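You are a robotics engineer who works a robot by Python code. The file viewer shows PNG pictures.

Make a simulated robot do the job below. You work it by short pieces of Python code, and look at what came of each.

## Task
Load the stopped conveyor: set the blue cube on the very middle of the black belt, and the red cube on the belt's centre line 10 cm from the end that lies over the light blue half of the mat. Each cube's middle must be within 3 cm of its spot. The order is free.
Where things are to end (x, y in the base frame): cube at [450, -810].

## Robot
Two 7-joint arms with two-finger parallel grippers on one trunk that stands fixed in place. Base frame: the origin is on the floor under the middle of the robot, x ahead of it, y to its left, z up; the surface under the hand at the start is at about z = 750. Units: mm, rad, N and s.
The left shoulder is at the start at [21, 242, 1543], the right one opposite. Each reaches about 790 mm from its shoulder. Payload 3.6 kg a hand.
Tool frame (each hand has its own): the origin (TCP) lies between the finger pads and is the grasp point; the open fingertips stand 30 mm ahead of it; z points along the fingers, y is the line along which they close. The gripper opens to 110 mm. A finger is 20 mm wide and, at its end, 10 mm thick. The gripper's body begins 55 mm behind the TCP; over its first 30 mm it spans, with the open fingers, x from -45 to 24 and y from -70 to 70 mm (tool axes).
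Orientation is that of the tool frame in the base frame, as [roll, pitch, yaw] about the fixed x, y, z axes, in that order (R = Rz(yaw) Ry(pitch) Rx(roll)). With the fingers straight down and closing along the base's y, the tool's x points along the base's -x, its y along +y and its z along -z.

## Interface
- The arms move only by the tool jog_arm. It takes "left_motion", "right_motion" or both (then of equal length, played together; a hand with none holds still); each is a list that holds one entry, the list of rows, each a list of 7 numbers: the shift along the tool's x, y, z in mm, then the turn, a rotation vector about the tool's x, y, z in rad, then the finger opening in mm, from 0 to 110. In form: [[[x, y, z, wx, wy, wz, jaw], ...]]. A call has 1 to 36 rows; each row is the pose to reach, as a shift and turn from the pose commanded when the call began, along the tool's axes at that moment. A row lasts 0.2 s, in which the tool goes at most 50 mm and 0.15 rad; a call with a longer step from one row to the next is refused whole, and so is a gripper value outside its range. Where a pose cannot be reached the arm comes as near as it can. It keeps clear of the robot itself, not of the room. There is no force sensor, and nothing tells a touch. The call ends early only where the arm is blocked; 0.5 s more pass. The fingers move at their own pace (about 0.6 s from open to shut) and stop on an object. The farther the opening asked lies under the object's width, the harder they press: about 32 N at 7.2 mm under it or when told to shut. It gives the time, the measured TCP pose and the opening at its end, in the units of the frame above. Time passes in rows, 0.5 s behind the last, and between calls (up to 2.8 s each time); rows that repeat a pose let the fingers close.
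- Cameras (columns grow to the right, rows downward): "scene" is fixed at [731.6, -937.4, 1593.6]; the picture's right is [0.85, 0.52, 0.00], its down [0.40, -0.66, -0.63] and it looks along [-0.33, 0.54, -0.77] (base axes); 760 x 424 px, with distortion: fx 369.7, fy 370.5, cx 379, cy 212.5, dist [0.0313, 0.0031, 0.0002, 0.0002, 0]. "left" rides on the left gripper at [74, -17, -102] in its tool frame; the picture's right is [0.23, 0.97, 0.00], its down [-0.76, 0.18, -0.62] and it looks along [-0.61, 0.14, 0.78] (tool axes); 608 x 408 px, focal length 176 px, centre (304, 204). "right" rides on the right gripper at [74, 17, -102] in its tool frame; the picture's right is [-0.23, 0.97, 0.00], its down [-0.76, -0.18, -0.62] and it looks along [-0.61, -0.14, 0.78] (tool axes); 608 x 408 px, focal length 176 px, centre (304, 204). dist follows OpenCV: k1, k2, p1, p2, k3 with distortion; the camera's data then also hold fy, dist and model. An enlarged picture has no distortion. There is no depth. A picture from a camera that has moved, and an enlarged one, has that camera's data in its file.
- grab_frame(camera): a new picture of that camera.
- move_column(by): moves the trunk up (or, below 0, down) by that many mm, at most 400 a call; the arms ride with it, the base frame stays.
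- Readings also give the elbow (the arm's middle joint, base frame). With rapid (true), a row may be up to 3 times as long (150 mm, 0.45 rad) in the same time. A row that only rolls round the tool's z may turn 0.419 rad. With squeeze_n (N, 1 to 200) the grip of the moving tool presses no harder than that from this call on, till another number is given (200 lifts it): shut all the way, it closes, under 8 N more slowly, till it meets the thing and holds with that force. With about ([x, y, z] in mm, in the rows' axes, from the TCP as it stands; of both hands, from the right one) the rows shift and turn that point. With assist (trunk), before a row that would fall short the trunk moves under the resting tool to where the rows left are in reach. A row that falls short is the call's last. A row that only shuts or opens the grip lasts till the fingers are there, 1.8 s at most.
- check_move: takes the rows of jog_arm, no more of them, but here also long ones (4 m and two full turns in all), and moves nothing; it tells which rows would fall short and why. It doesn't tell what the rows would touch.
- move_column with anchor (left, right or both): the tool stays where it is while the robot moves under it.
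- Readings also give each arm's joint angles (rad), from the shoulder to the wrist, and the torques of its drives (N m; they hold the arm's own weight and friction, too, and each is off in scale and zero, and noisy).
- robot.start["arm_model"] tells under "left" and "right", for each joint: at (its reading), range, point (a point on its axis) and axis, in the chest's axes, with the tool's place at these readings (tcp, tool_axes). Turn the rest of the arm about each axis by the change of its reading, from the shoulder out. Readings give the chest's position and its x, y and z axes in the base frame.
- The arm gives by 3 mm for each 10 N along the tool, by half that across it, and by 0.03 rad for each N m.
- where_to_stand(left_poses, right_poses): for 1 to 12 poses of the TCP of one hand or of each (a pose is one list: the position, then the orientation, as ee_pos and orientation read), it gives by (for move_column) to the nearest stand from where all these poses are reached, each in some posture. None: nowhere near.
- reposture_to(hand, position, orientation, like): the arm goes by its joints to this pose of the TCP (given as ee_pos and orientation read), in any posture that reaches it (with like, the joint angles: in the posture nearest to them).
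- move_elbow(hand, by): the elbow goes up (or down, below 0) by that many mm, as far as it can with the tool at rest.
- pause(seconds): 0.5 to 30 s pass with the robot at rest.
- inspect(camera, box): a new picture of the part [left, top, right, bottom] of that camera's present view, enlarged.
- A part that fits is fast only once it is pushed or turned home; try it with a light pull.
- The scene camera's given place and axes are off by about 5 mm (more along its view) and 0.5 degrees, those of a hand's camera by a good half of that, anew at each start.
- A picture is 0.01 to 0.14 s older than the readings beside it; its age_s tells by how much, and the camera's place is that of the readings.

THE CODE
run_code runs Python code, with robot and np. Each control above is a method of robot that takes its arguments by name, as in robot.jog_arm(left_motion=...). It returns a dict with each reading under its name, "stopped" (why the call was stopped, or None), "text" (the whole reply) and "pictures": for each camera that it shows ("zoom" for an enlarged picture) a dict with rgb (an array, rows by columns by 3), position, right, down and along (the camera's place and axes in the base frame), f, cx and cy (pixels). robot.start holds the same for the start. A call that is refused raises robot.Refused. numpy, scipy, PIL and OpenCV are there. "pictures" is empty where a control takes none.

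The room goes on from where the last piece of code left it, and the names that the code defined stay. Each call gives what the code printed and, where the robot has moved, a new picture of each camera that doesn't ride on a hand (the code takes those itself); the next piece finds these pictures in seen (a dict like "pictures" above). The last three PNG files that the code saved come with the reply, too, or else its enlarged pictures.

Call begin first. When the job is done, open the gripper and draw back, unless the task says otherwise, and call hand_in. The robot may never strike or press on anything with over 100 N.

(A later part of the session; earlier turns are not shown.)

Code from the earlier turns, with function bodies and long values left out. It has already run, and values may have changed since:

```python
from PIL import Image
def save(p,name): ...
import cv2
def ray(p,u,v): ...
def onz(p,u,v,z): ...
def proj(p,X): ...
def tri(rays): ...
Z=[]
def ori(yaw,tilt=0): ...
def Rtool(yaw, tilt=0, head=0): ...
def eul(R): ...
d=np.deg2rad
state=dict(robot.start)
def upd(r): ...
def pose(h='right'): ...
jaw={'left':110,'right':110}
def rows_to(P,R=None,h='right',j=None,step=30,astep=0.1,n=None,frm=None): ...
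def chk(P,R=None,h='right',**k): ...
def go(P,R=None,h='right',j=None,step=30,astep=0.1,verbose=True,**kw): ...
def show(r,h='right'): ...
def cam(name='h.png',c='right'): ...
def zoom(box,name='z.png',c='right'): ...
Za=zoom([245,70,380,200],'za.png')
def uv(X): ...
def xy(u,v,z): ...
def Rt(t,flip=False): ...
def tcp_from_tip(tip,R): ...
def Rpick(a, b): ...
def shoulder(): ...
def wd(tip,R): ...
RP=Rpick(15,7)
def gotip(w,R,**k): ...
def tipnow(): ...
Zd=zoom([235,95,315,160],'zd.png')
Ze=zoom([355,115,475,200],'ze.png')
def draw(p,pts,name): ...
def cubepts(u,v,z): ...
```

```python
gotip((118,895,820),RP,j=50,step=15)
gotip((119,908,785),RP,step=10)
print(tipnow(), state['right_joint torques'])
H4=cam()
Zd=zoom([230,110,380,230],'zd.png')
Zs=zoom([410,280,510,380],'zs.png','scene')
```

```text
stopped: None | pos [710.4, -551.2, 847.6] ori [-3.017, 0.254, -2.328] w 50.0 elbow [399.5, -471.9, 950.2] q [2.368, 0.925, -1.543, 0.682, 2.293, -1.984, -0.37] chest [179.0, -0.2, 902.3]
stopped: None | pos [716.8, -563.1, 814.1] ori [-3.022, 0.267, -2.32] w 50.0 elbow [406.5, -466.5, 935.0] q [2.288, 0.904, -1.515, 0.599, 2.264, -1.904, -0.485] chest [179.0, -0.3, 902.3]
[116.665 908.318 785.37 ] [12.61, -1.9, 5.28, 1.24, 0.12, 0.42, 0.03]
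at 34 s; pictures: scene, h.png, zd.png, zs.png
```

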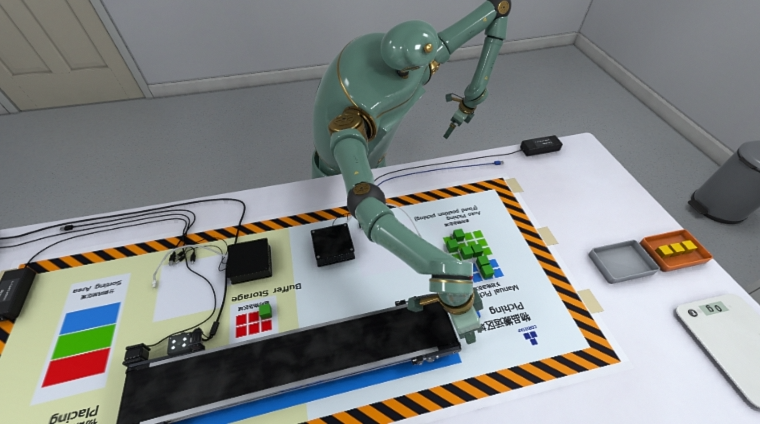

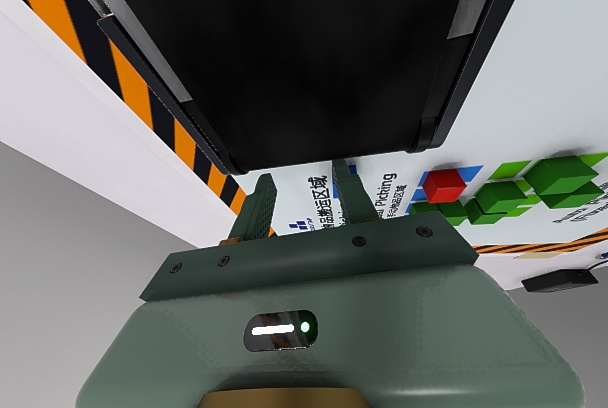

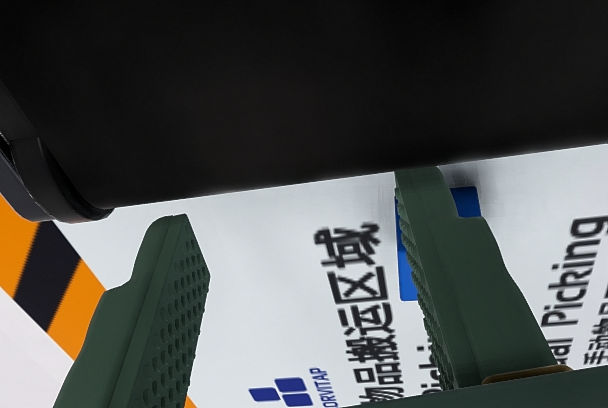

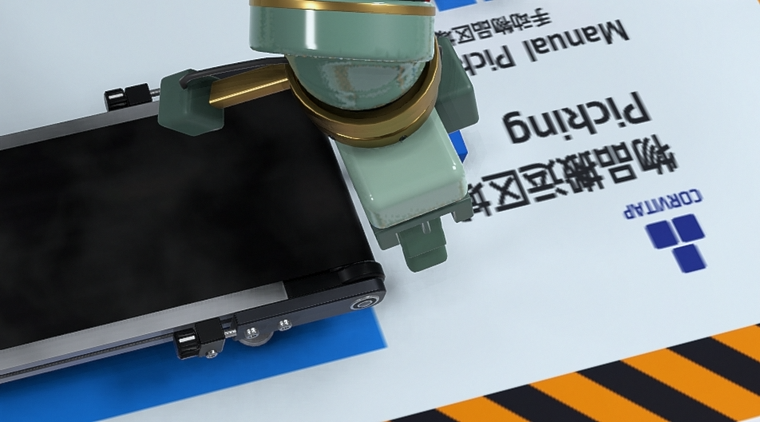

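```python
print([uv(onz(Zd,u,v,775)) for u,v in [(400,300),(477,187)]], [uv(onz(Zs,u,v,775)) for u,v in [(468,155),(460,132)]])
gotip((118,905,820),RP,step=10)
gotip((112,865,860),RP,step=15)
H5=cam()
Zd=zoom([235,95,395,215],'zd.png')
Zs=zoom([410,270,510,370],'zs.png','scene')
```

```text
[array([166.387, 886.927, 775.   ]), array([121.68 , 863.898, 775.   ])] [array([167.662, 887.777, 775.   ]), array([168.756, 874.316, 775.   ])]
stopped: None | pos [715.4, -557.5, 849.6] ori [-3.014, 0.264, -2.327] w 50.0 elbow [413.9, -463.1, 955.2] q [2.356, 0.874, -1.504, 0.571, 2.271, -1.995, -0.426] chest [179.1, -0.2, 902.2]
stopped: None | pos [682.8, -536.5, 886.6] ori [-3.009, 0.253, -2.319] w 50.0 elbow [372.2, -491.5, 958.8] q [2.447, 1.019, -1.515, 0.906, 2.349, -2.122, -0.166] chest [179.0, -0.3, 902.3]
at 37 s; pictures: scene, h.png, zd.png, zs.png
```

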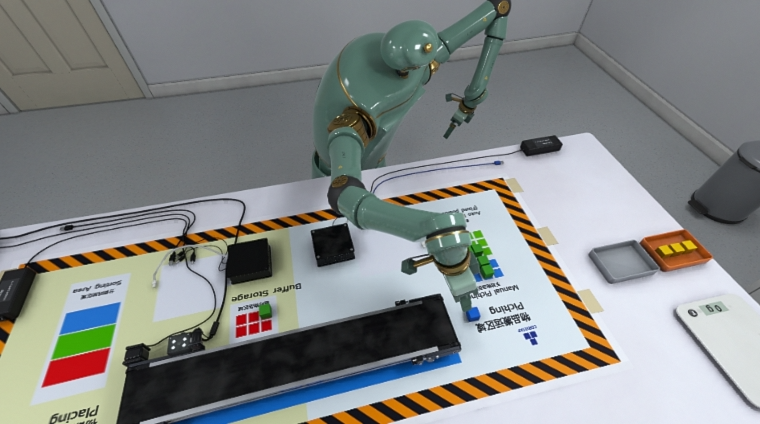

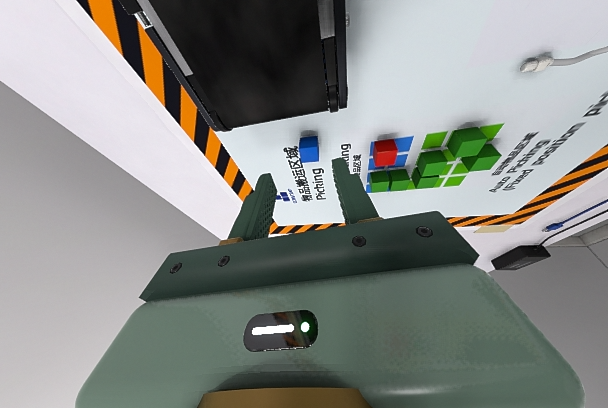

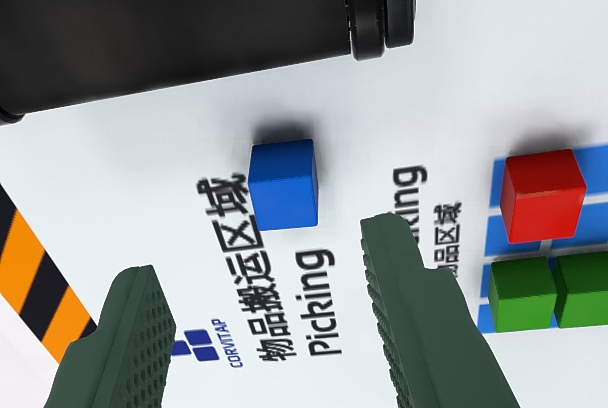

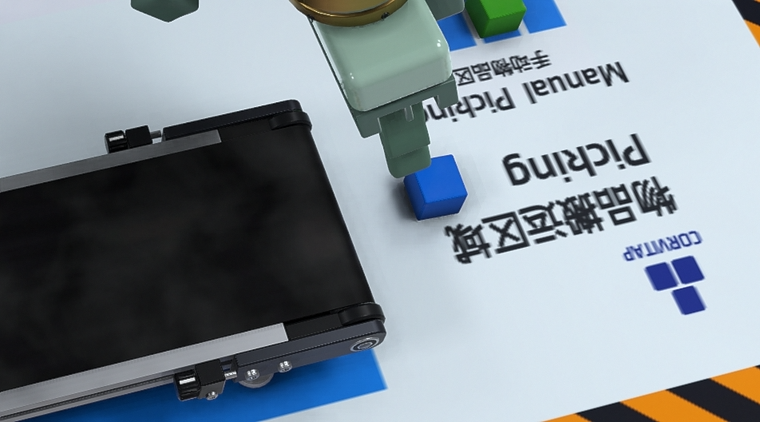

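```python
Zd=zoom([285,122,335,172],'zd.png')
Zs=zoom([445,295,505,335],'zs.png','scene')
```

```text
at 37 s; pictures: zd.png, zs.png
```

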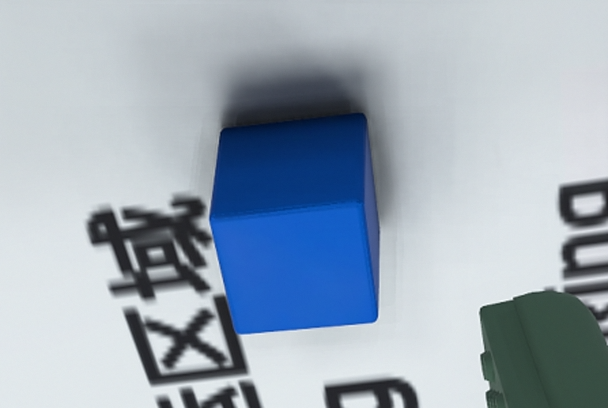

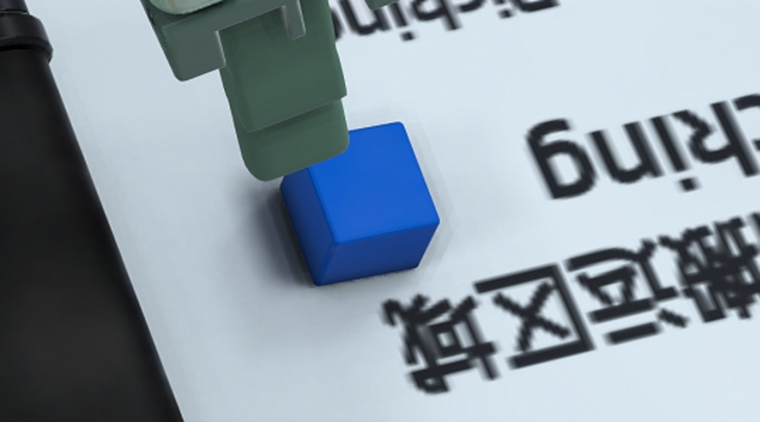

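```python
pairs={'-u+v':((333,243),(209,218)),'+u+v':((440,222),(236,335)),'+u-v':((403,121),(378,322))}
for k,(a,b) in pairs.items():
    X,e=tri([ray(Zs,*a),ray(Zd,*b)]); print(k,uv(X),np.round(e,1))
T=np.array([uv(onz(Zd,u,v,775)) for u,v in [(209,218),(236,335),(378,322),(364,202)]]); print(T,T.mean(0))
print([uv(onz(Zs,u,v,775)) for u,v in [(333,243),(440,222),(403,121)]])
print('bottom',[uv(onz(Zd,u,v,750)) for u,v in [(220,128),(366,113)]])
for t in (10,12,14,16):
    R=Rtool(d(-45),d(t),d(-45)); print(t,[round(wd(xy(*w),R),1) for w in [(155,875,760),(155,865,800),(155,850,860),(-254.6,891,820)]])
```

```text
-u+v [142.712 885.913 775.389] [0.5 0.5]
+u+v [167.34  887.055 775.129] [0.8 0.8]
+u-v [169.303 862.634 774.055] [0.9 0.9]
[[142.396 886.199 775.   ]
 [166.551 887.411 775.   ]
 [167.585 862.932 775.   ]
 [143.545 861.537 775.   ]] [155.019 874.52  775.   ]
[array([143.357, 885.443, 775.   ]), array([168.116, 886.451, 775.   ]), array([169.666, 862.347, 775.   ])]
bottom [array([142.925, 886.635, 750.   ]), array([144.391, 861.927, 750.   ])]
10 [np.float64(565.6), np.float64(563.7), np.float64(566.5), np.float64(604.3)]
12 [np.float64(558.4), np.float64(556.5), np.float64(559.4), np.float64(597.2)]
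14 [np.float64(551.2), np.float64(549.3), np.float64(552.2), np.float64(590.1)]
16 [np.float64(544.0), np.float64(542.1), np.float64(545.0), np.float64(583.0)]
at 37 s; pictures: none, as the robot has not moved
```

```python
hd=d(-47.8)
RB=Rtool(hd+np.pi,d(15),hd)
print(chk(tcp_from_tip(xy(155,860,855),RB),RB))
gotip((155,860,855),RB,j=56)
print(tipnow())
H6=cam()
Zd=zoom([240,90,380,200],'zd.png'); draw(Zd,cubepts(155.3,874.5,762.5),'zd.png')
```

```text
every row is in reach
stopped: None | pos [713.1, -492.6, 883.9] ori [-3.141, -0.259, -0.83] w 56.1 elbow [415.2, -459.6, 954.1] q [2.334, 0.852, -1.358, 0.965, 2.11, -2.309, -1.422] chest [179.0, -0.6, 902.5]
[155.592 860.235 854.901]
at 40 s; pictures: scene, h.png, zd.png
```

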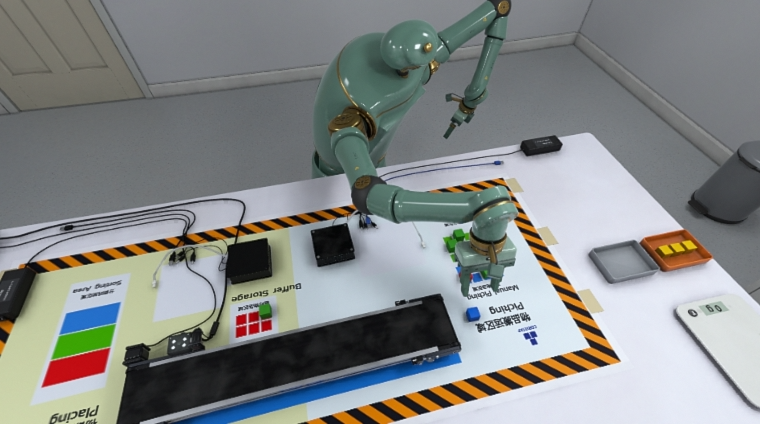

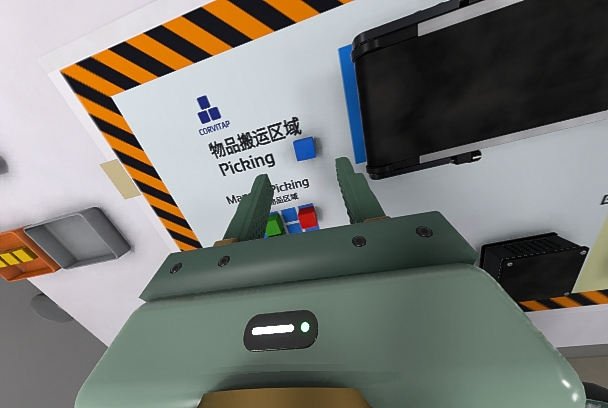

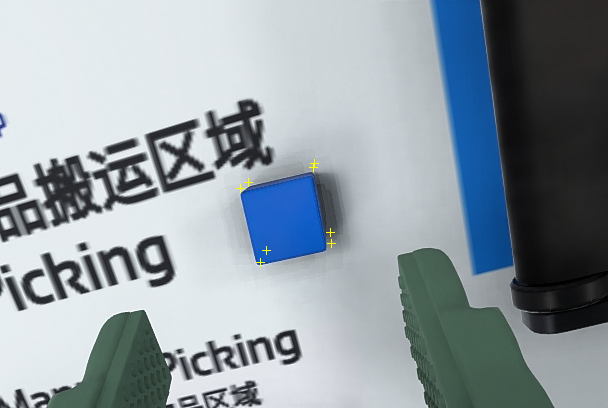

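```python
print([uv(onz(Zd,u,v,775)) for u,v in [(241,191),(314,175),(326,251),(256,264)]])
gotip((155.5,868,792),RB,step=12)
print(tipnow())
H7=cam()
Zd=zoom([240,100,380,220],'zd.png'); draw(Zd,cubepts(155.3,874.5,762.5),'zd.png')
```

```text
[array([167.635, 885.991, 775.   ]), array([142.971, 884.5  , 775.   ]), array([144.961, 859.777, 775.   ]), array([169.501, 861.652, 775.   ])]
stopped: None | pos [718.9, -496.8, 820.7] ori [3.141, -0.262, -0.843] w 56.1 elbow [408.2, -469.9, 924.8] q [2.22, 0.911, -1.388, 1.061, 2.002, -2.114, -1.475] chest [178.8, 0.3, 900.3]
[156.583 867.386 791.724]
at 42 s; pictures: scene, h.png, zd.png
```

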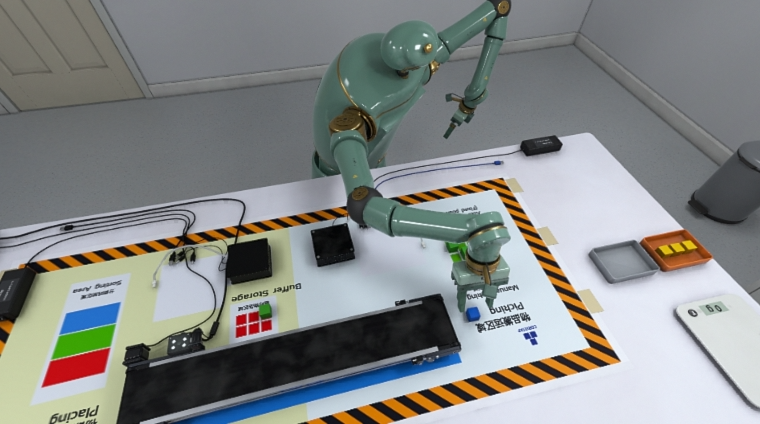

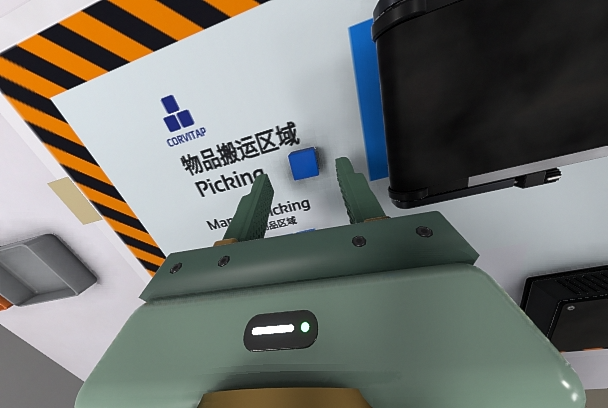

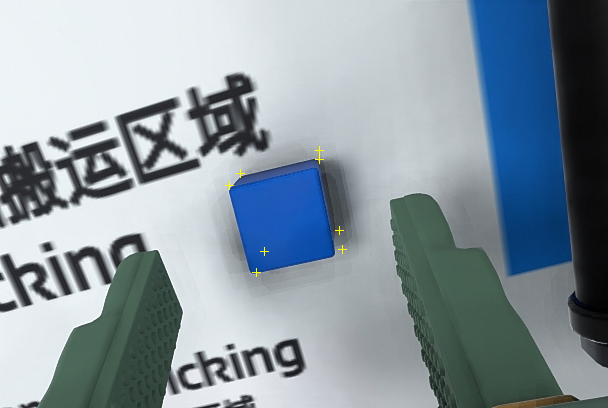

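```python
gotip((156,875,758),RB,step=8)
print(tipnow())
H8=cam()
def grip(j,**kw):
    r=upd(robot.jog_arm(right_motion=[[[0,0,0,0,0,0,j]]],**kw)); jaw['right']=j; show(r); return r
Zd=zoom([240,100,380,220],'zd.png')
```

```text
stopped: None | pos [721.5, -503.2, 786.6] ori [-3.141, -0.264, -0.832] w 56.1 elbow [407.1, -472.5, 910.9] q [2.143, 0.922, -1.372, 1.054, 1.932, -2.014, -1.546] chest [178.7, 0.3, 900.4]
[154.014 873.814 757.639]
at 43 s; pictures: scene, h.png, zd.png
```

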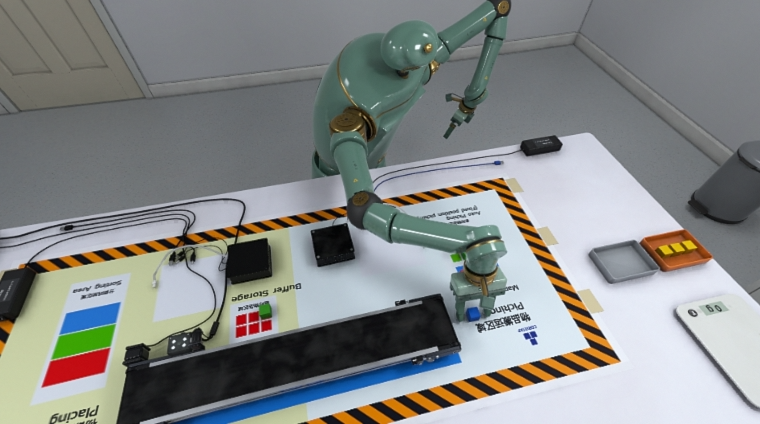

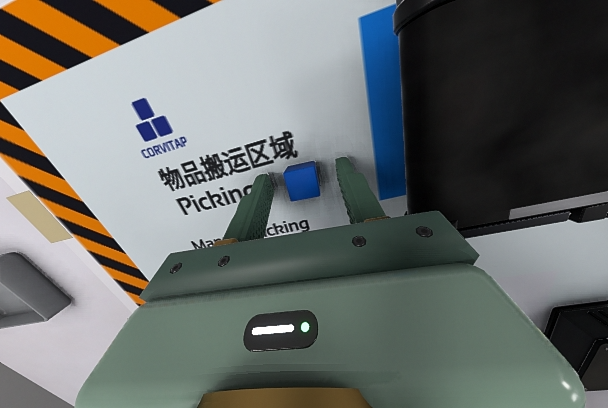

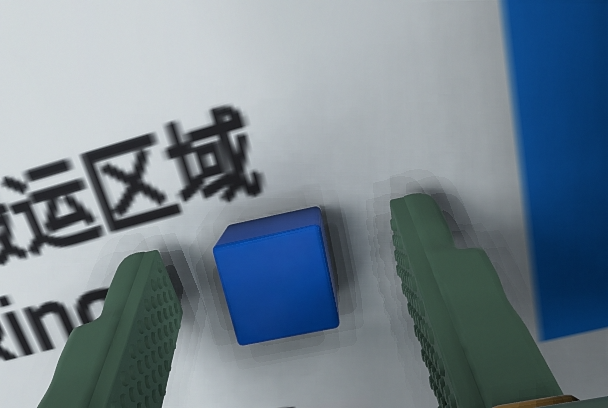

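```python
grip(0,squeeze_n=20)
gB=tipnow(); print(gB)
Zd=zoom([240,100,380,220],'zd.png')
gotip((155,870,800),RB,step=12)
Ze=zoom([240,100,380,220],'ze.png')
```

```text
stopped: None | pos [722.7, -503.3, 789.1] ori [-3.136, -0.263, -0.835] w 24.0 elbow [406.0, -475.5, 905.7] q [2.143, 0.925, -1.367, 1.058, 1.934, -2.014, -1.546] chest [178.7, 0.4, 900.3]
[154.92  874.711 760.132]
stopped: None | pos [719.5, -500.0, 827.2] ori [3.137, -0.26, -0.833] w 24.0 elbow [410.2, -466.8, 926.2] q [2.222, 0.897, -1.363, 1.026, 2.004, -2.142, -1.494] chest [178.8, 0.4, 900.3]
at 46 s; pictures: scene, zd.png, ze.png
```

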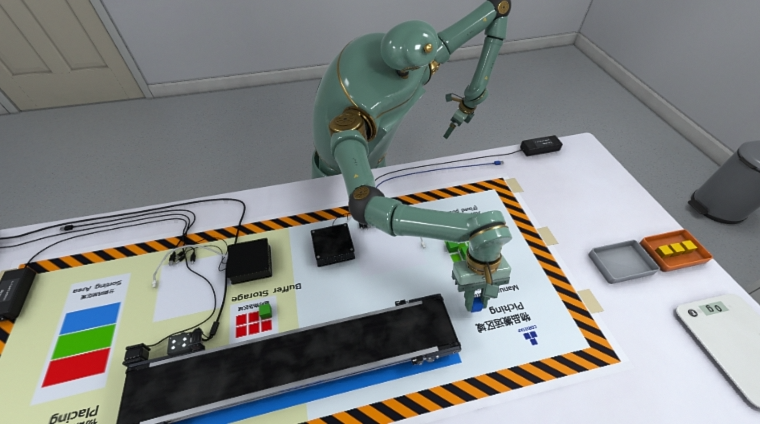

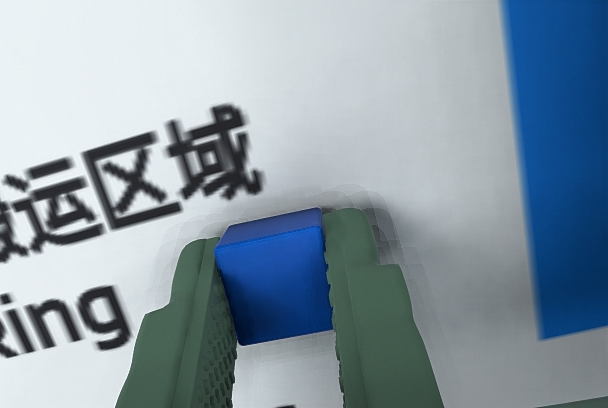

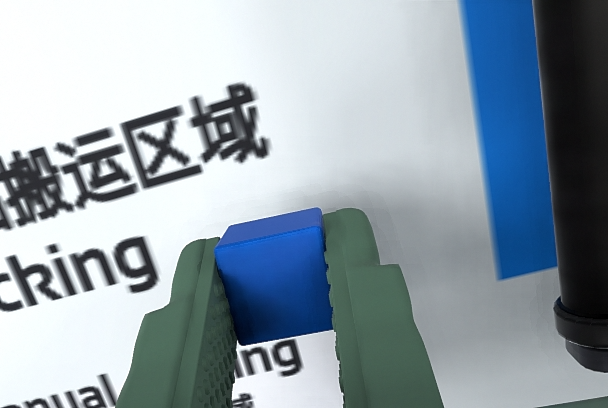

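```python
RM=Rt(15)
gotip((150,865,865),RM,step=20)
for w in [(-60,872,862),(-254,872,855)]:
    t=chk(tcp_from_tip(xy(*w),RM),RM); print(t)
    if 'every row' not in t: break
    gotip(w,RM,step=25); print(tipnow())
H9=cam()
```

```text
stopped: None | pos [712.8, -500.0, 896.8] ori [3.139, -0.26, -0.786] w 24.0 elbow [414.5, -454.1, 958.8] q [2.358, 0.838, -1.346, 0.918, 2.11, -2.332, -1.492] chest [178.6, 0.5, 900.4]
every row is in reach
stopped: None | pos [570.3, -652.4, 888.5] ori [3.141, -0.262, -0.786] w 24.0 elbow [291.9, -536.3, 930.3] q [2.45, 1.318, -1.381, 1.141, 2.166, -2.382, -1.728] chest [180.3, -0.2, 898.6]
[-58.076 872.35  859.524]
every row is in reach
stopped: None | pos [431.2, -793.7, 883.3] ori [-3.136, -0.263, -0.787] w 24.0 elbow [253.0, -545.7, 930.0] q [2.538, 1.438, -1.182, 0.731, 1.859, -2.391, -2.328] chest [180.4, -0.4, 898.5]
[-256.171  873.935  854.332]
at 52 s; pictures: scene, h.png
```

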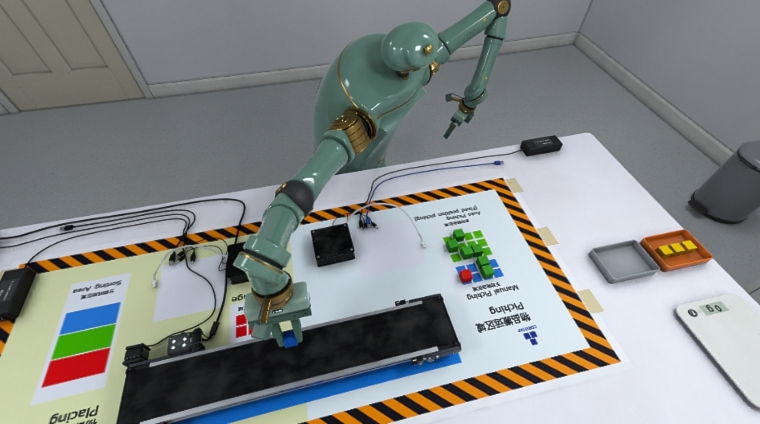

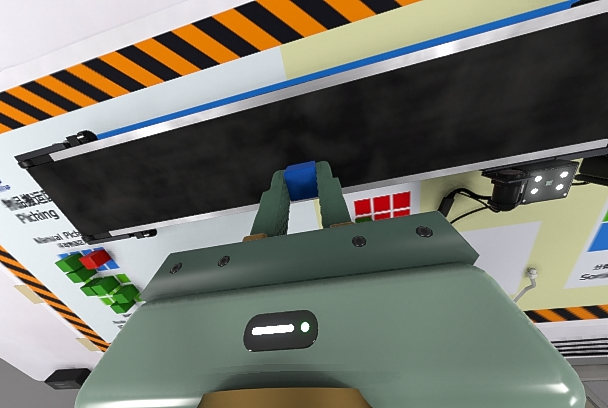

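```python
for z in (806,810):
    print(z,'far rail',[uv(onz(Z[1],u,v,z)) for u,v in [(335,190),(304,407)]],'\n  rails mid (hand)',[uv(onz(H9,u,v,z)) for u,v in [(300,94),(200,122),(450,55),(380,185),(220,215),(450,172)]])
print('far end',[uv(onz(Z[1],u,v,800)) for u,v in [(244,222),(228,320),(210,418)]])
Zd=zoom([20,120,170,250],'zd.png')
Ze=zoom([220,60,420,230],'ze.png')
Zs=zoom([230,300,350,400],'zs.png','scene')
```

```text
806 far rail [array([-541.17 ,  836.895,  806.   ]), array([-541.499,  936.776,  806.   ])] 
  rails mid (hand) [array([-264.195,  941.467,  806.   ]), array([-156.335,  940.97 ,  806.   ]), array([-395.053,  939.95 ,  806.   ]), array([-332.483,  835.097,  806.   ]), array([-131.965,  834.229,  806.   ]), array([-404.705,  835.268,  806.   ])]
810 far rail [array([-539.16 ,  838.639,  810.   ]), array([-539.488,  938.012,  810.   ])] 
  rails mid (hand) [array([-264.398,  940.837,  810.   ]), array([-158.749,  940.351,  810.   ]), array([-392.572,  939.352,  810.   ]), array([-331.286,  836.648,  810.   ]), array([-134.878,  835.798,  810.   ]), array([-402.027,  836.815,  810.   ])]
far end [array([-586.289,  840.038,  800.   ]), array([-585.796,  886.565,  800.   ]), array([-586.241,  929.497,  800.   ])]
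at 52 s; pictures: zd.png, ze.png, zs.png
```

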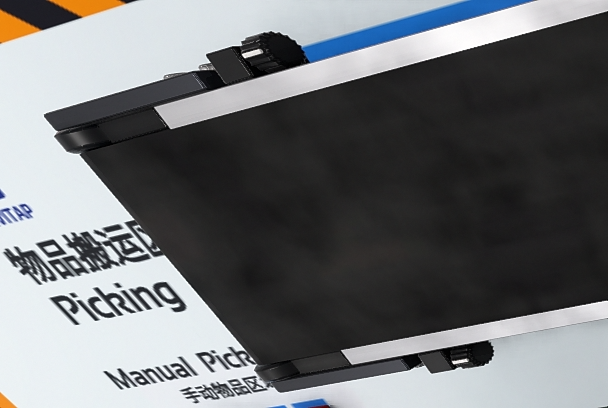

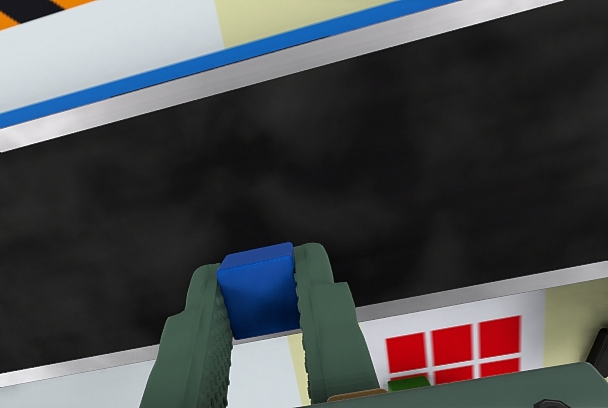

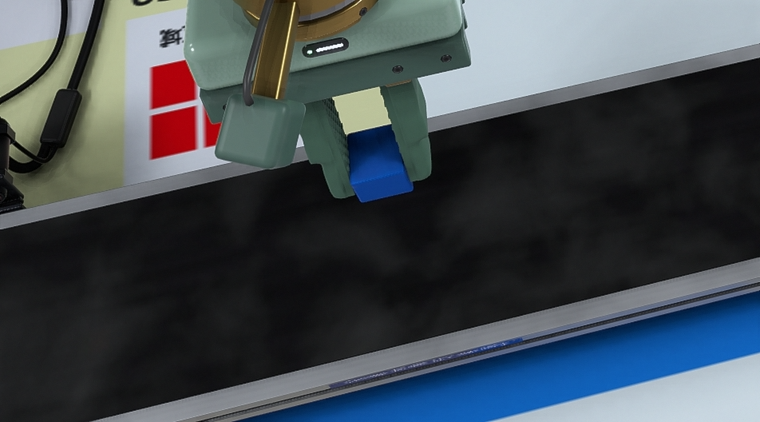

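```python
pairs={'rail+v inner':((272,312),(317,87),(171,128)),'rail+v outer':((277,332),(314,67),(155,107)),'rail-v inner':((204,111),(360,326),(342,349)),'rail-v outer':((200,97),(363,346),(351,363))}
for k,(a,b,c) in pairs.items():
    X,e=tri([ray(Z[0],*a),ray(Za,*b),ray(Zd,*c)]); print(k,uv(X),np.round(e,1))
    X,e=tri([ray(Za,*b),ray(Zd,*c)]); print('   hand only',uv(X),np.round(e,1))
print(chk(tcp_from_tip(xy(-252,891,828),RM),RM))
gotip((-252,891,828),RM,step=8); print(tipnow(),state['right_joint torques'])
Ze=zoom([240,100,380,220],'ze.png')
Zs=zoom([260,320,330,370],'zs.png','scene')
```

```text
rail+v inner [ 37.926 940.642 808.755] [1.2 0.2 1.2]
   hand only [ 37.761 941.335 808.014] [0.4 0.4]
rail+v outer [ 37.619 948.857 808.392] [0.5 0.3 0.7]
   hand only [ 37.57  949.186 808.045] [0.4 0.4]
rail-v inner [ 37.797 840.824 808.682] [1.3 0.7 0.7]
   hand only [ 37.191 841.251 808.33 ] [0. 0.]
rail-v outer [ 38.214 832.916 808.677] [1.  0.9 1. ]
   hand only [ 37.567 833.161 808.57 ] [0.8 0.8]
every row is in reach
stopped: None | pos [445.9, -802.3, 857.7] ori [3.138, -0.259, -0.785] w 24.0 elbow [262.6, -546.0, 924.8] q [2.461, 1.408, -1.197, 0.644, 1.792, -2.224, -2.456] chest [180.3, -0.4, 898.5]
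[-252.118  890.294  828.701] [5.15, -6.57, 4.84, 2.41, 0.01, 0.36, -0.01]
at 53 s; pictures: scene, ze.png, zs.png
```

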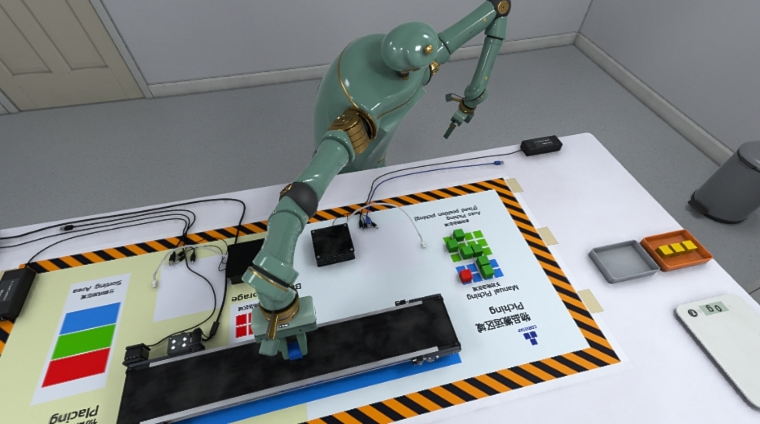

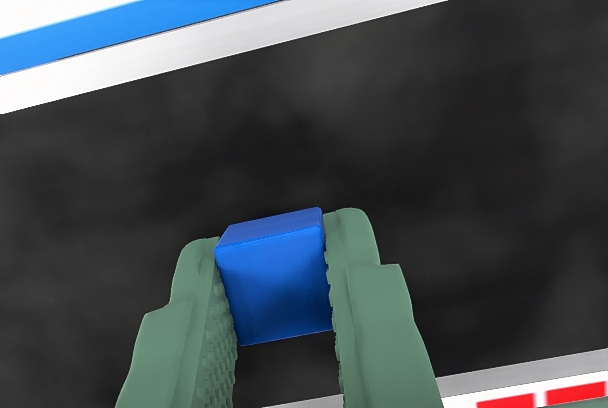

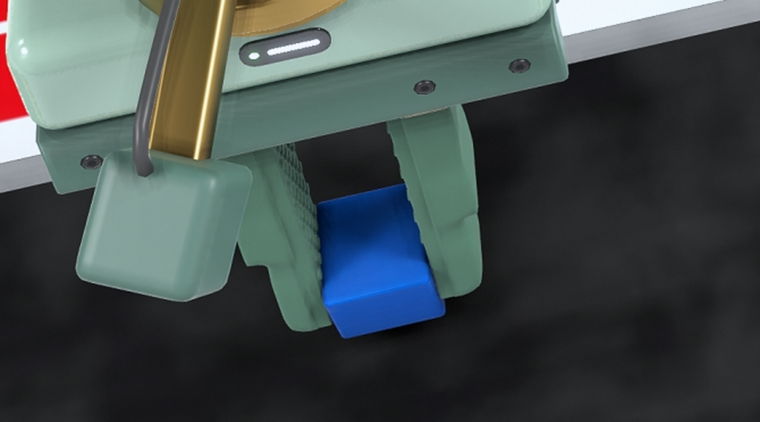

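```python
gotip((-252,891,820),RM,step=4); print(tipnow(),state['right_joint torques'])
Zd=zoom([240,100,380,220],'zd.png')
gotip((-252,891,816),RM,step=2); print(tipnow(),state['right_joint torques'])
Ze=zoom([240,100,380,220],'ze.png')
Zs=zoom([260,320,330,370],'zs.png','scene')
```

```text
stopped: None | pos [447.6, -802.8, 848.1] ori [-3.14, -0.271, -0.777] w 24.0 elbow [258.7, -549.7, 921.8] q [2.421, 1.435, -1.203, 0.679, 1.815, -2.182, -2.468] chest [180.3, -0.5, 898.5]
[-251.049  892.196  819.195] [4.51, -5.83, 4.99, 2.73, 0.11, 0.33, -0.09]
stopped: None | pos [445.6, -802.1, 848.1] ori [3.141, -0.264, -0.789] w 24.0 elbow [257.8, -546.8, 920.1] q [2.414, 1.435, -1.204, 0.679, 1.817, -2.183, -2.454] chest [180.1, -0.2, 898.6]
[-252.13   890.085  819.139] [3.62, -4.6, 3.21, 2.05, 0.29, -0.39, 0.09]
at 55 s; pictures: scene, zd.png, ze.png, zs.png
```

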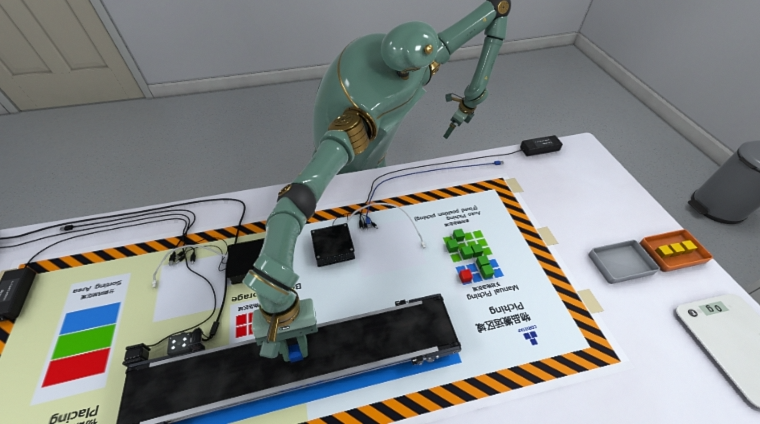

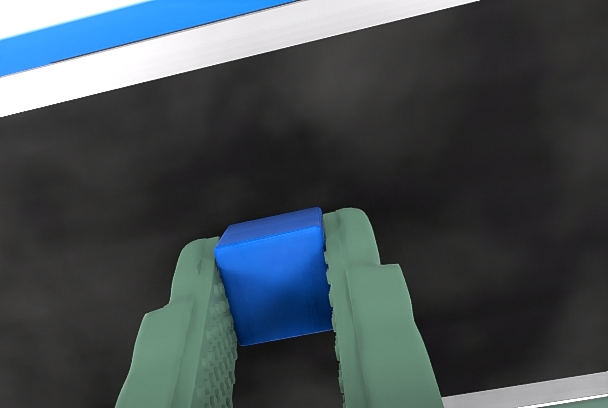

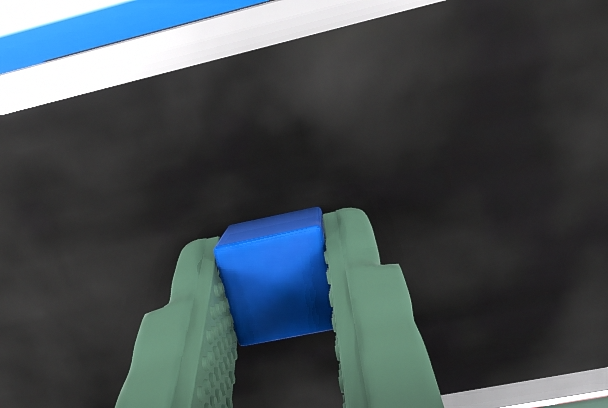

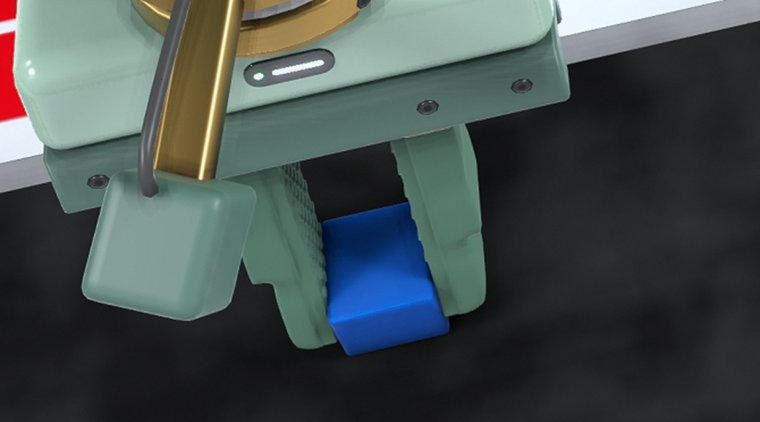

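```python
grip(52)
Zd=zoom([240,100,380,220],'zd.png')
gotip((-252,880,850),RM,step=10)
gotip((-240,850,875),RM,step=20)
H10=cam()
Zs=zoom([260,320,330,370],'zs.png','scene')
```

```text
stopped: None | pos [445.6, -802.2, 844.4] ori [3.142, -0.254, -0.789] w 52.2 elbow [261.6, -548.5, 923.2] q [2.41, 1.435, -1.206, 0.672, 1.822, -2.187, -2.454] chest [180.3, -0.3, 898.5]
stopped: None | pos [437.7, -795.9, 880.8] ori [-3.141, -0.263, -0.79] w 52.2 elbow [264.0, -543.5, 928.7] q [2.508, 1.408, -1.148, 0.684, 1.81, -2.354, -2.365] chest [180.4, -0.4, 898.5]
stopped: None | pos [427.3, -765.6, 903.6] ori [3.139, -0.261, -0.781] w 52.2 elbow [237.2, -552.1, 918.0] q [2.515, 1.497, -1.145, 0.942, 2.075, -2.616, -2.037] chest [180.4, -0.5, 898.5]
at 58 s; pictures: scene, zd.png, h.png, zs.png
```

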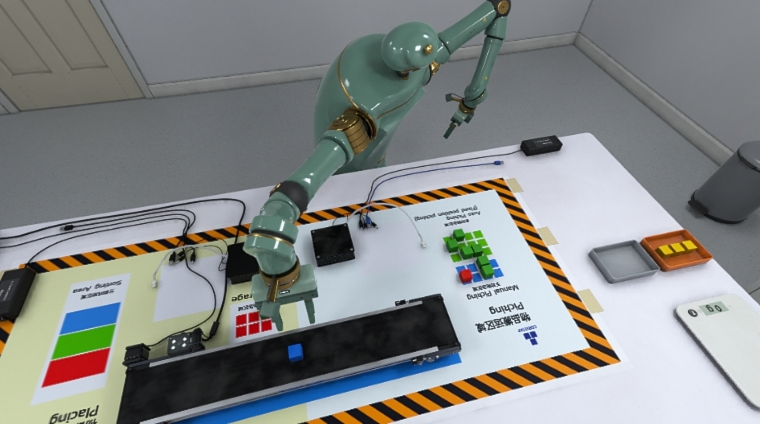

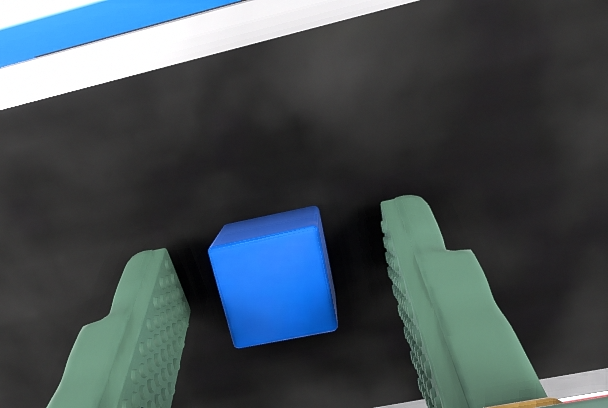

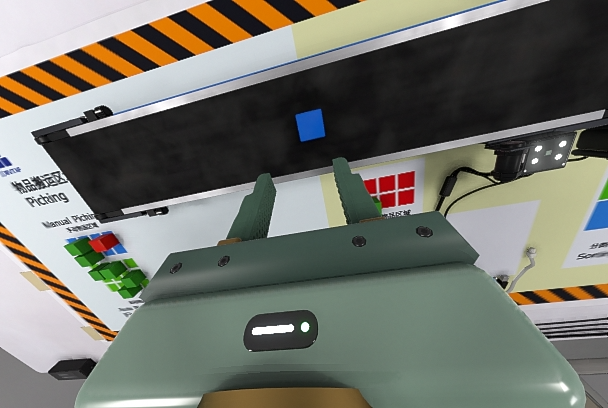

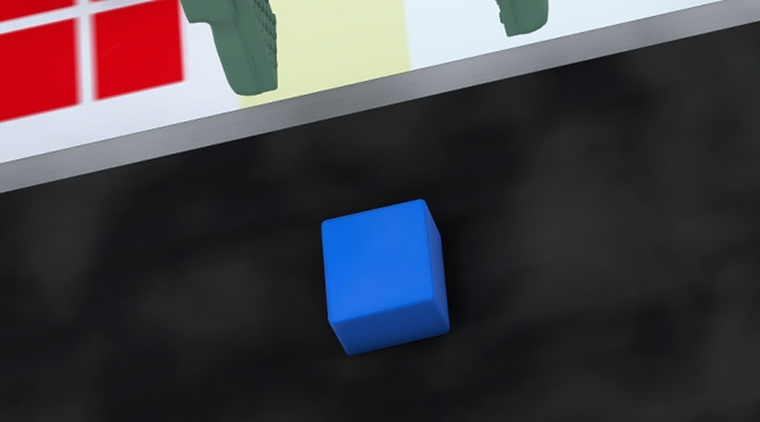

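```python
T=np.array([onz(Zs,u,v,834) for u,v in [(321,221),(425,199),(434,298),(329,321)]]); print(T.mean(0),uv(T.mean(0)))
print(onz(H10,311,124,834))
for w in [(-60,865,870),(150,835,865),(178,765,835)]:
    t=chk(tcp_from_tip(xy(*w),RM),RM); print(t)
    if 'every row' not in t: break
    gotip(w,RM,step=25,j=48); print(tipnow())
H11=cam()
Zd=zoom([230,90,390,220],'zd.png'); draw(Zd,cubepts(178.7,774,762.5),'zd.png')
```

```text
[ 450.528 -804.359  834.   ] [-250.196  887.339  834.   ]
[ 451.961 -807.628  834.   ]
every row is in reach
stopped: None | pos [563.0, -645.0, 896.3] ori [-3.141, -0.263, -0.784] w 48.3 elbow [293.3, -538.4, 929.4] q [2.351, 1.326, -1.234, 1.185, 2.201, -2.477, -1.644] chest [178.6, -0.3, 903.8]
[-57.954 861.984 867.332]
every row is in reach
stopped: None | pos [689.5, -480.9, 895.5] ori [-3.141, -0.263, -0.786] w 48.3 elbow [398.3, -474.3, 954.4] q [2.334, 0.932, -1.34, 1.147, 2.199, -2.389, -1.318] chest [176.7, -1.2, 905.7]
[147.516 835.397 866.532]
every row is in reach
stopped: None | pos [662.0, -410.0, 863.7] ori [-3.139, -0.265, -0.786] w 48.3 elbow [378.7, -492.1, 948.5] q [2.347, 1.0, -1.457, 1.51, 2.286, -2.32, -1.042] chest [178.0, 0.9, 904.2]
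[178.264 765.876 834.747]
at 63 s; pictures: scene, h.png, zd.png
```

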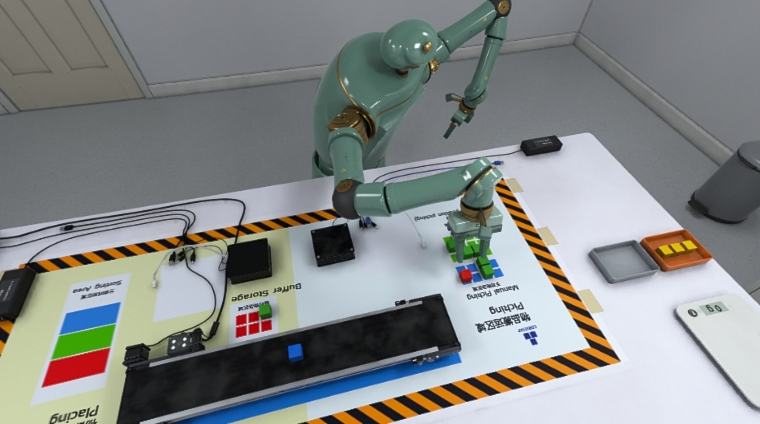

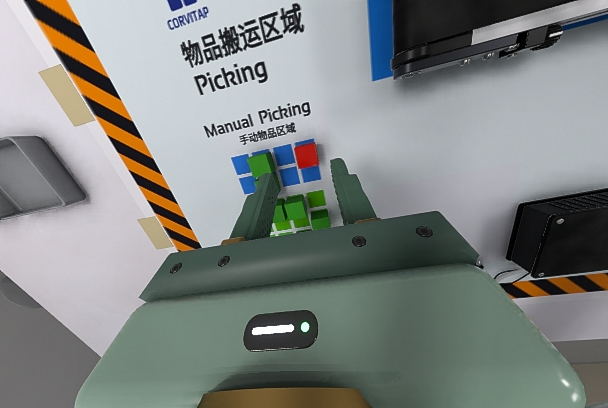

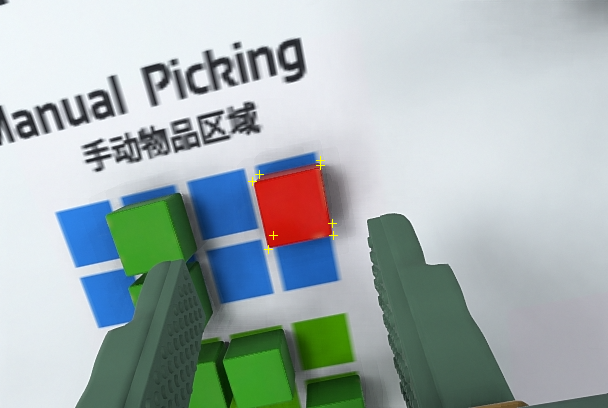

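```python
T=np.array([uv(onz(Zd,u,v,775)) for u,v in [(254,182),(321,168),(332,233),(268,248)]]); print(T,T.mean(0))
print('green',[uv(onz(Zd,u,v,775)) for u,v in [(107,213),(166,199),(181,257),(125,275)]])
cR=T.mean(0)
hd=d(-47); RR=Rtool(hd+np.pi,d(15),hd)
gotip((cR[0],cR[1]-5,792),RR,step=12); print(tipnow())
Zd=zoom([230,100,390,230],'zd.png'); draw(Zd,cubepts(cR[0],cR[1],762.5),'zd.png')
```

```text
[[190.576 786.053 775.   ]
 [166.058 785.596 775.   ]
 [166.503 762.261 775.   ]
 [191.144 761.716 775.   ]] [178.57  773.906 775.   ]
green [array([247.478, 787.012, 775.   ]), array([223.939, 787.152, 775.   ]), array([224.816, 765.228, 775.   ]), array([248.732, 762.926, 775.   ])]
stopped: None | pos [665.1, -411.9, 821.4] ori [-3.142, -0.258, -0.823] w 48.3 elbow [379.4, -494.2, 929.9] q [2.244, 1.026, -1.442, 1.55, 2.18, -2.218, -1.052] chest [178.0, 1.0, 904.1]
[178.739 769.203 792.393]
at 64 s; pictures: scene, zd.png
```

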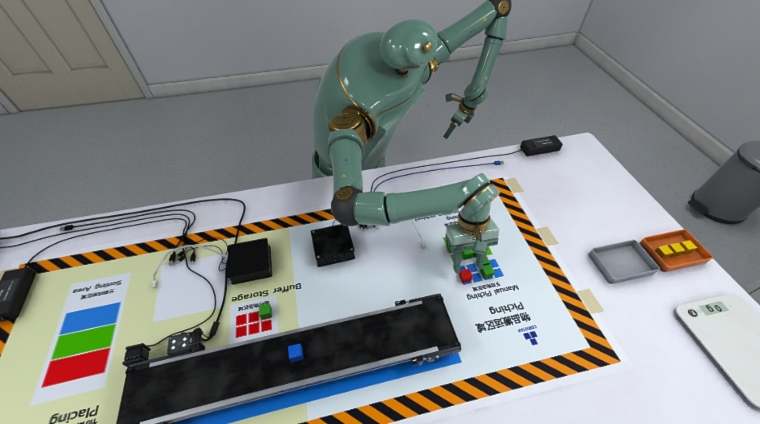

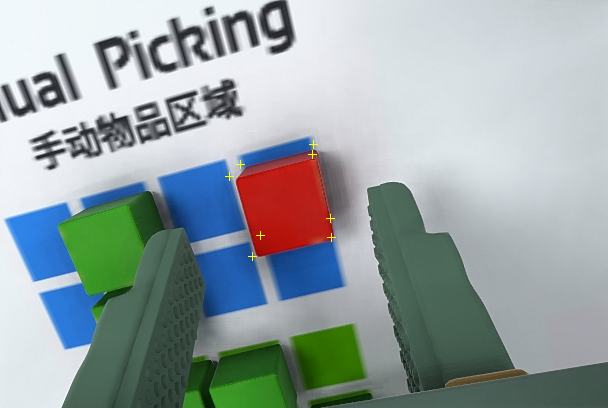

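```python
gotip((178,775,758),RR,step=8,j=44); print(tipnow())
Zd=zoom([230,100,390,230],'zd.png')
m=(Zd['rgb'][...,0].astype(int)>120)&(Zd['rgb'][...,1]<60)&(Zd['rgb'][...,2]<60)
ys,xs=np.nonzero(m); c=uv(onz(Zd,xs.mean(),ys.mean(),768)); print(c)
if abs(c[0]-tipnow()[0])<5 and abs(c[1]-tipnow()[1])<7:
    grip(0,squeeze_n=20); gR=tipnow(); print(gR)
    gotip((177,772,800),RR,step=10)
    Ze=zoom([230,100,390,230],'ze.png')
```

```text
stopped: None | pos [668.4, -416.8, 787.5] ori [-3.142, -0.258, -0.823] w 44.0 elbow [375.7, -496.2, 910.7] q [2.154, 1.04, -1.422, 1.559, 2.08, -2.124, -1.11] chest [177.9, 1.0, 904.2]
[177.608 775.001 758.493]
[178.962 774.655 768.   ]
stopped: None | pos [668.4, -416.6, 788.0] ori [3.137, -0.264, -0.819] w 23.9 elbow [376.7, -495.7, 912.9] q [2.155, 1.038, -1.424, 1.562, 2.077, -2.128, -1.105] chest [178.0, 1.0, 904.2]
[177.649 775.03  759.04 ]
stopped: None | pos [665.7, -414.9, 827.5] ori [3.141, -0.259, -0.819] w 24.0 elbow [380.5, -492.4, 931.4] q [2.25, 1.019, -1.429, 1.529, 2.192, -2.241, -1.058] chest [178.0, 0.9, 904.1]
at 69 s; pictures: scene, zd.png, ze.png
```

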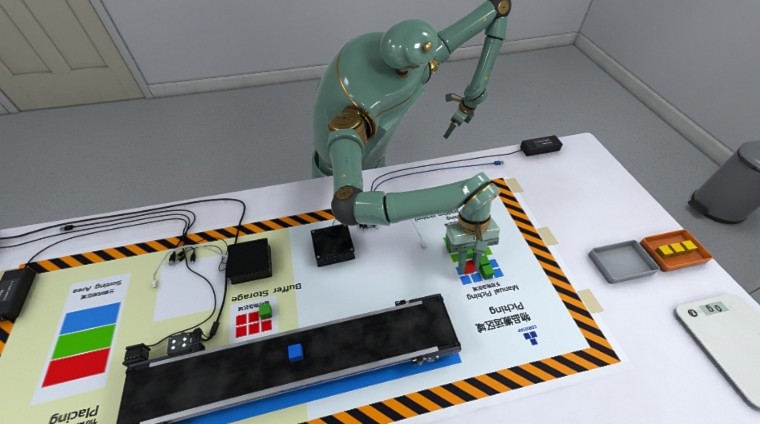

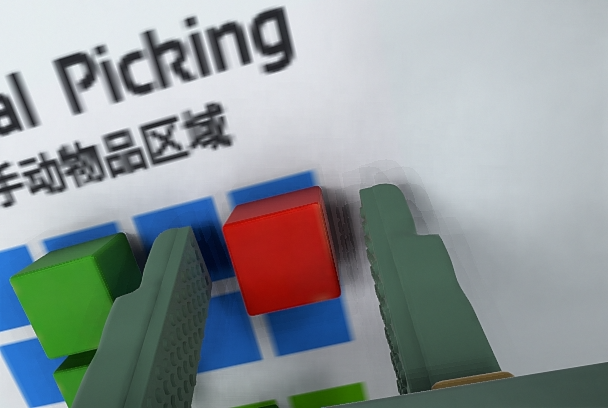

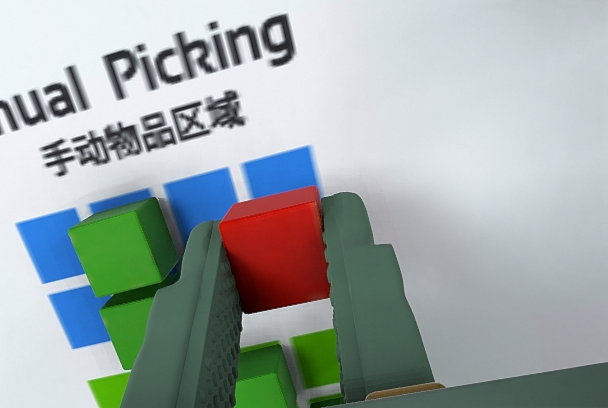

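```python
for w in [(172,785,862),(-12,888,858),(-12,892,828)]:
    t=chk(tcp_from_tip(xy(*w),RM),RM); print(t)
    if 'every row' not in t: break
    gotip(w,RM,step=20 if w[2]>830 else 8); print(tipnow(),state['right_joint torques'])
H12=cam()
```

```text
every row is in reach
stopped: None | pos [671.0, -429.2, 892.2] ori [-3.139, -0.263, -0.785] w 24.0 elbow [385.1, -481.9, 959.2] q [2.386, 0.963, -1.431, 1.377, 2.327, -2.403, -1.091] chest [177.9, 1.0, 904.2]
[171.059 785.758 863.232] [10.95, -2.16, 9.17, 0.23, -0.28, 0.03, 0.0]
every row is in reach
stopped: None | pos [614.6, -628.7, 884.9] ori [-3.139, -0.263, -0.785] w 24.0 elbow [333.3, -521.6, 936.8] q [2.29, 1.178, -1.21, 1.04, 2.075, -2.363, -1.716] chest [178.0, 1.0, 904.2]
[ -9.889 886.945 855.932] [8.96, -2.73, 7.44, 1.22, -0.24, 0.21, -0.09]
every row is in reach
stopped: None | pos [615.9, -633.7, 858.0] ori [-3.141, -0.261, -0.786] w 24.0 elbow [329.4, -523.0, 925.4] q [2.203, 1.203, -1.206, 1.058, 2.012, -2.241, -1.787] chest [175.9, 0.5, 908.1]
[-12.573 891.342 829.016] [8.85, -1.61, 7.63, 1.35, -0.05, 0.26, 0.0]
at 74 s; pictures: scene, h.png
```

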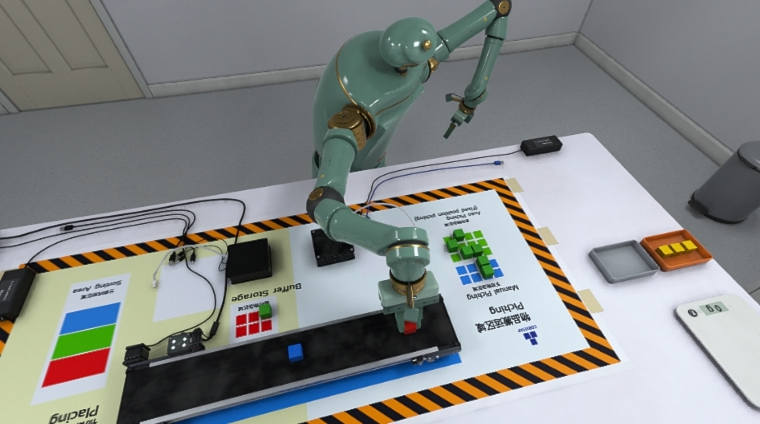

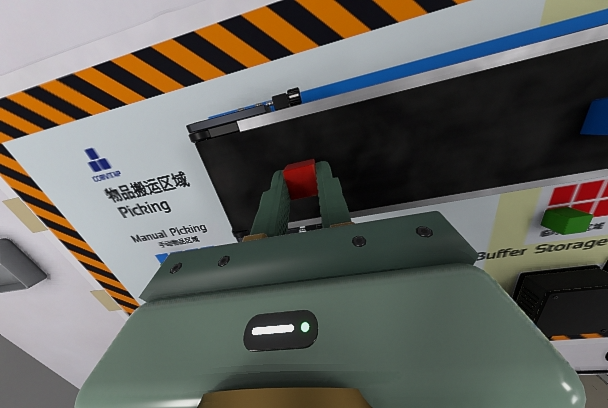

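```python
gotip((-12,892,817),RM,step=3); print(tipnow(),state['right_joint torques'])
Ze=zoom([230,100,390,230],'ze.png')
```

```text
stopped: None | pos [617.6, -634.8, 849.0] ori [3.14, -0.266, -0.782] w 24.0 elbow [324.1, -524.6, 922.5] q [2.169, 1.216, -1.203, 1.077, 1.995, -2.197, -1.803] chest [175.8, 0.6, 908.2]
[-12.183 893.467 820.055] [7.14, -1.6, 6.55, 1.25, 0.49, 0.36, 0.05]
at 75 s; pictures: scene, ze.png
```

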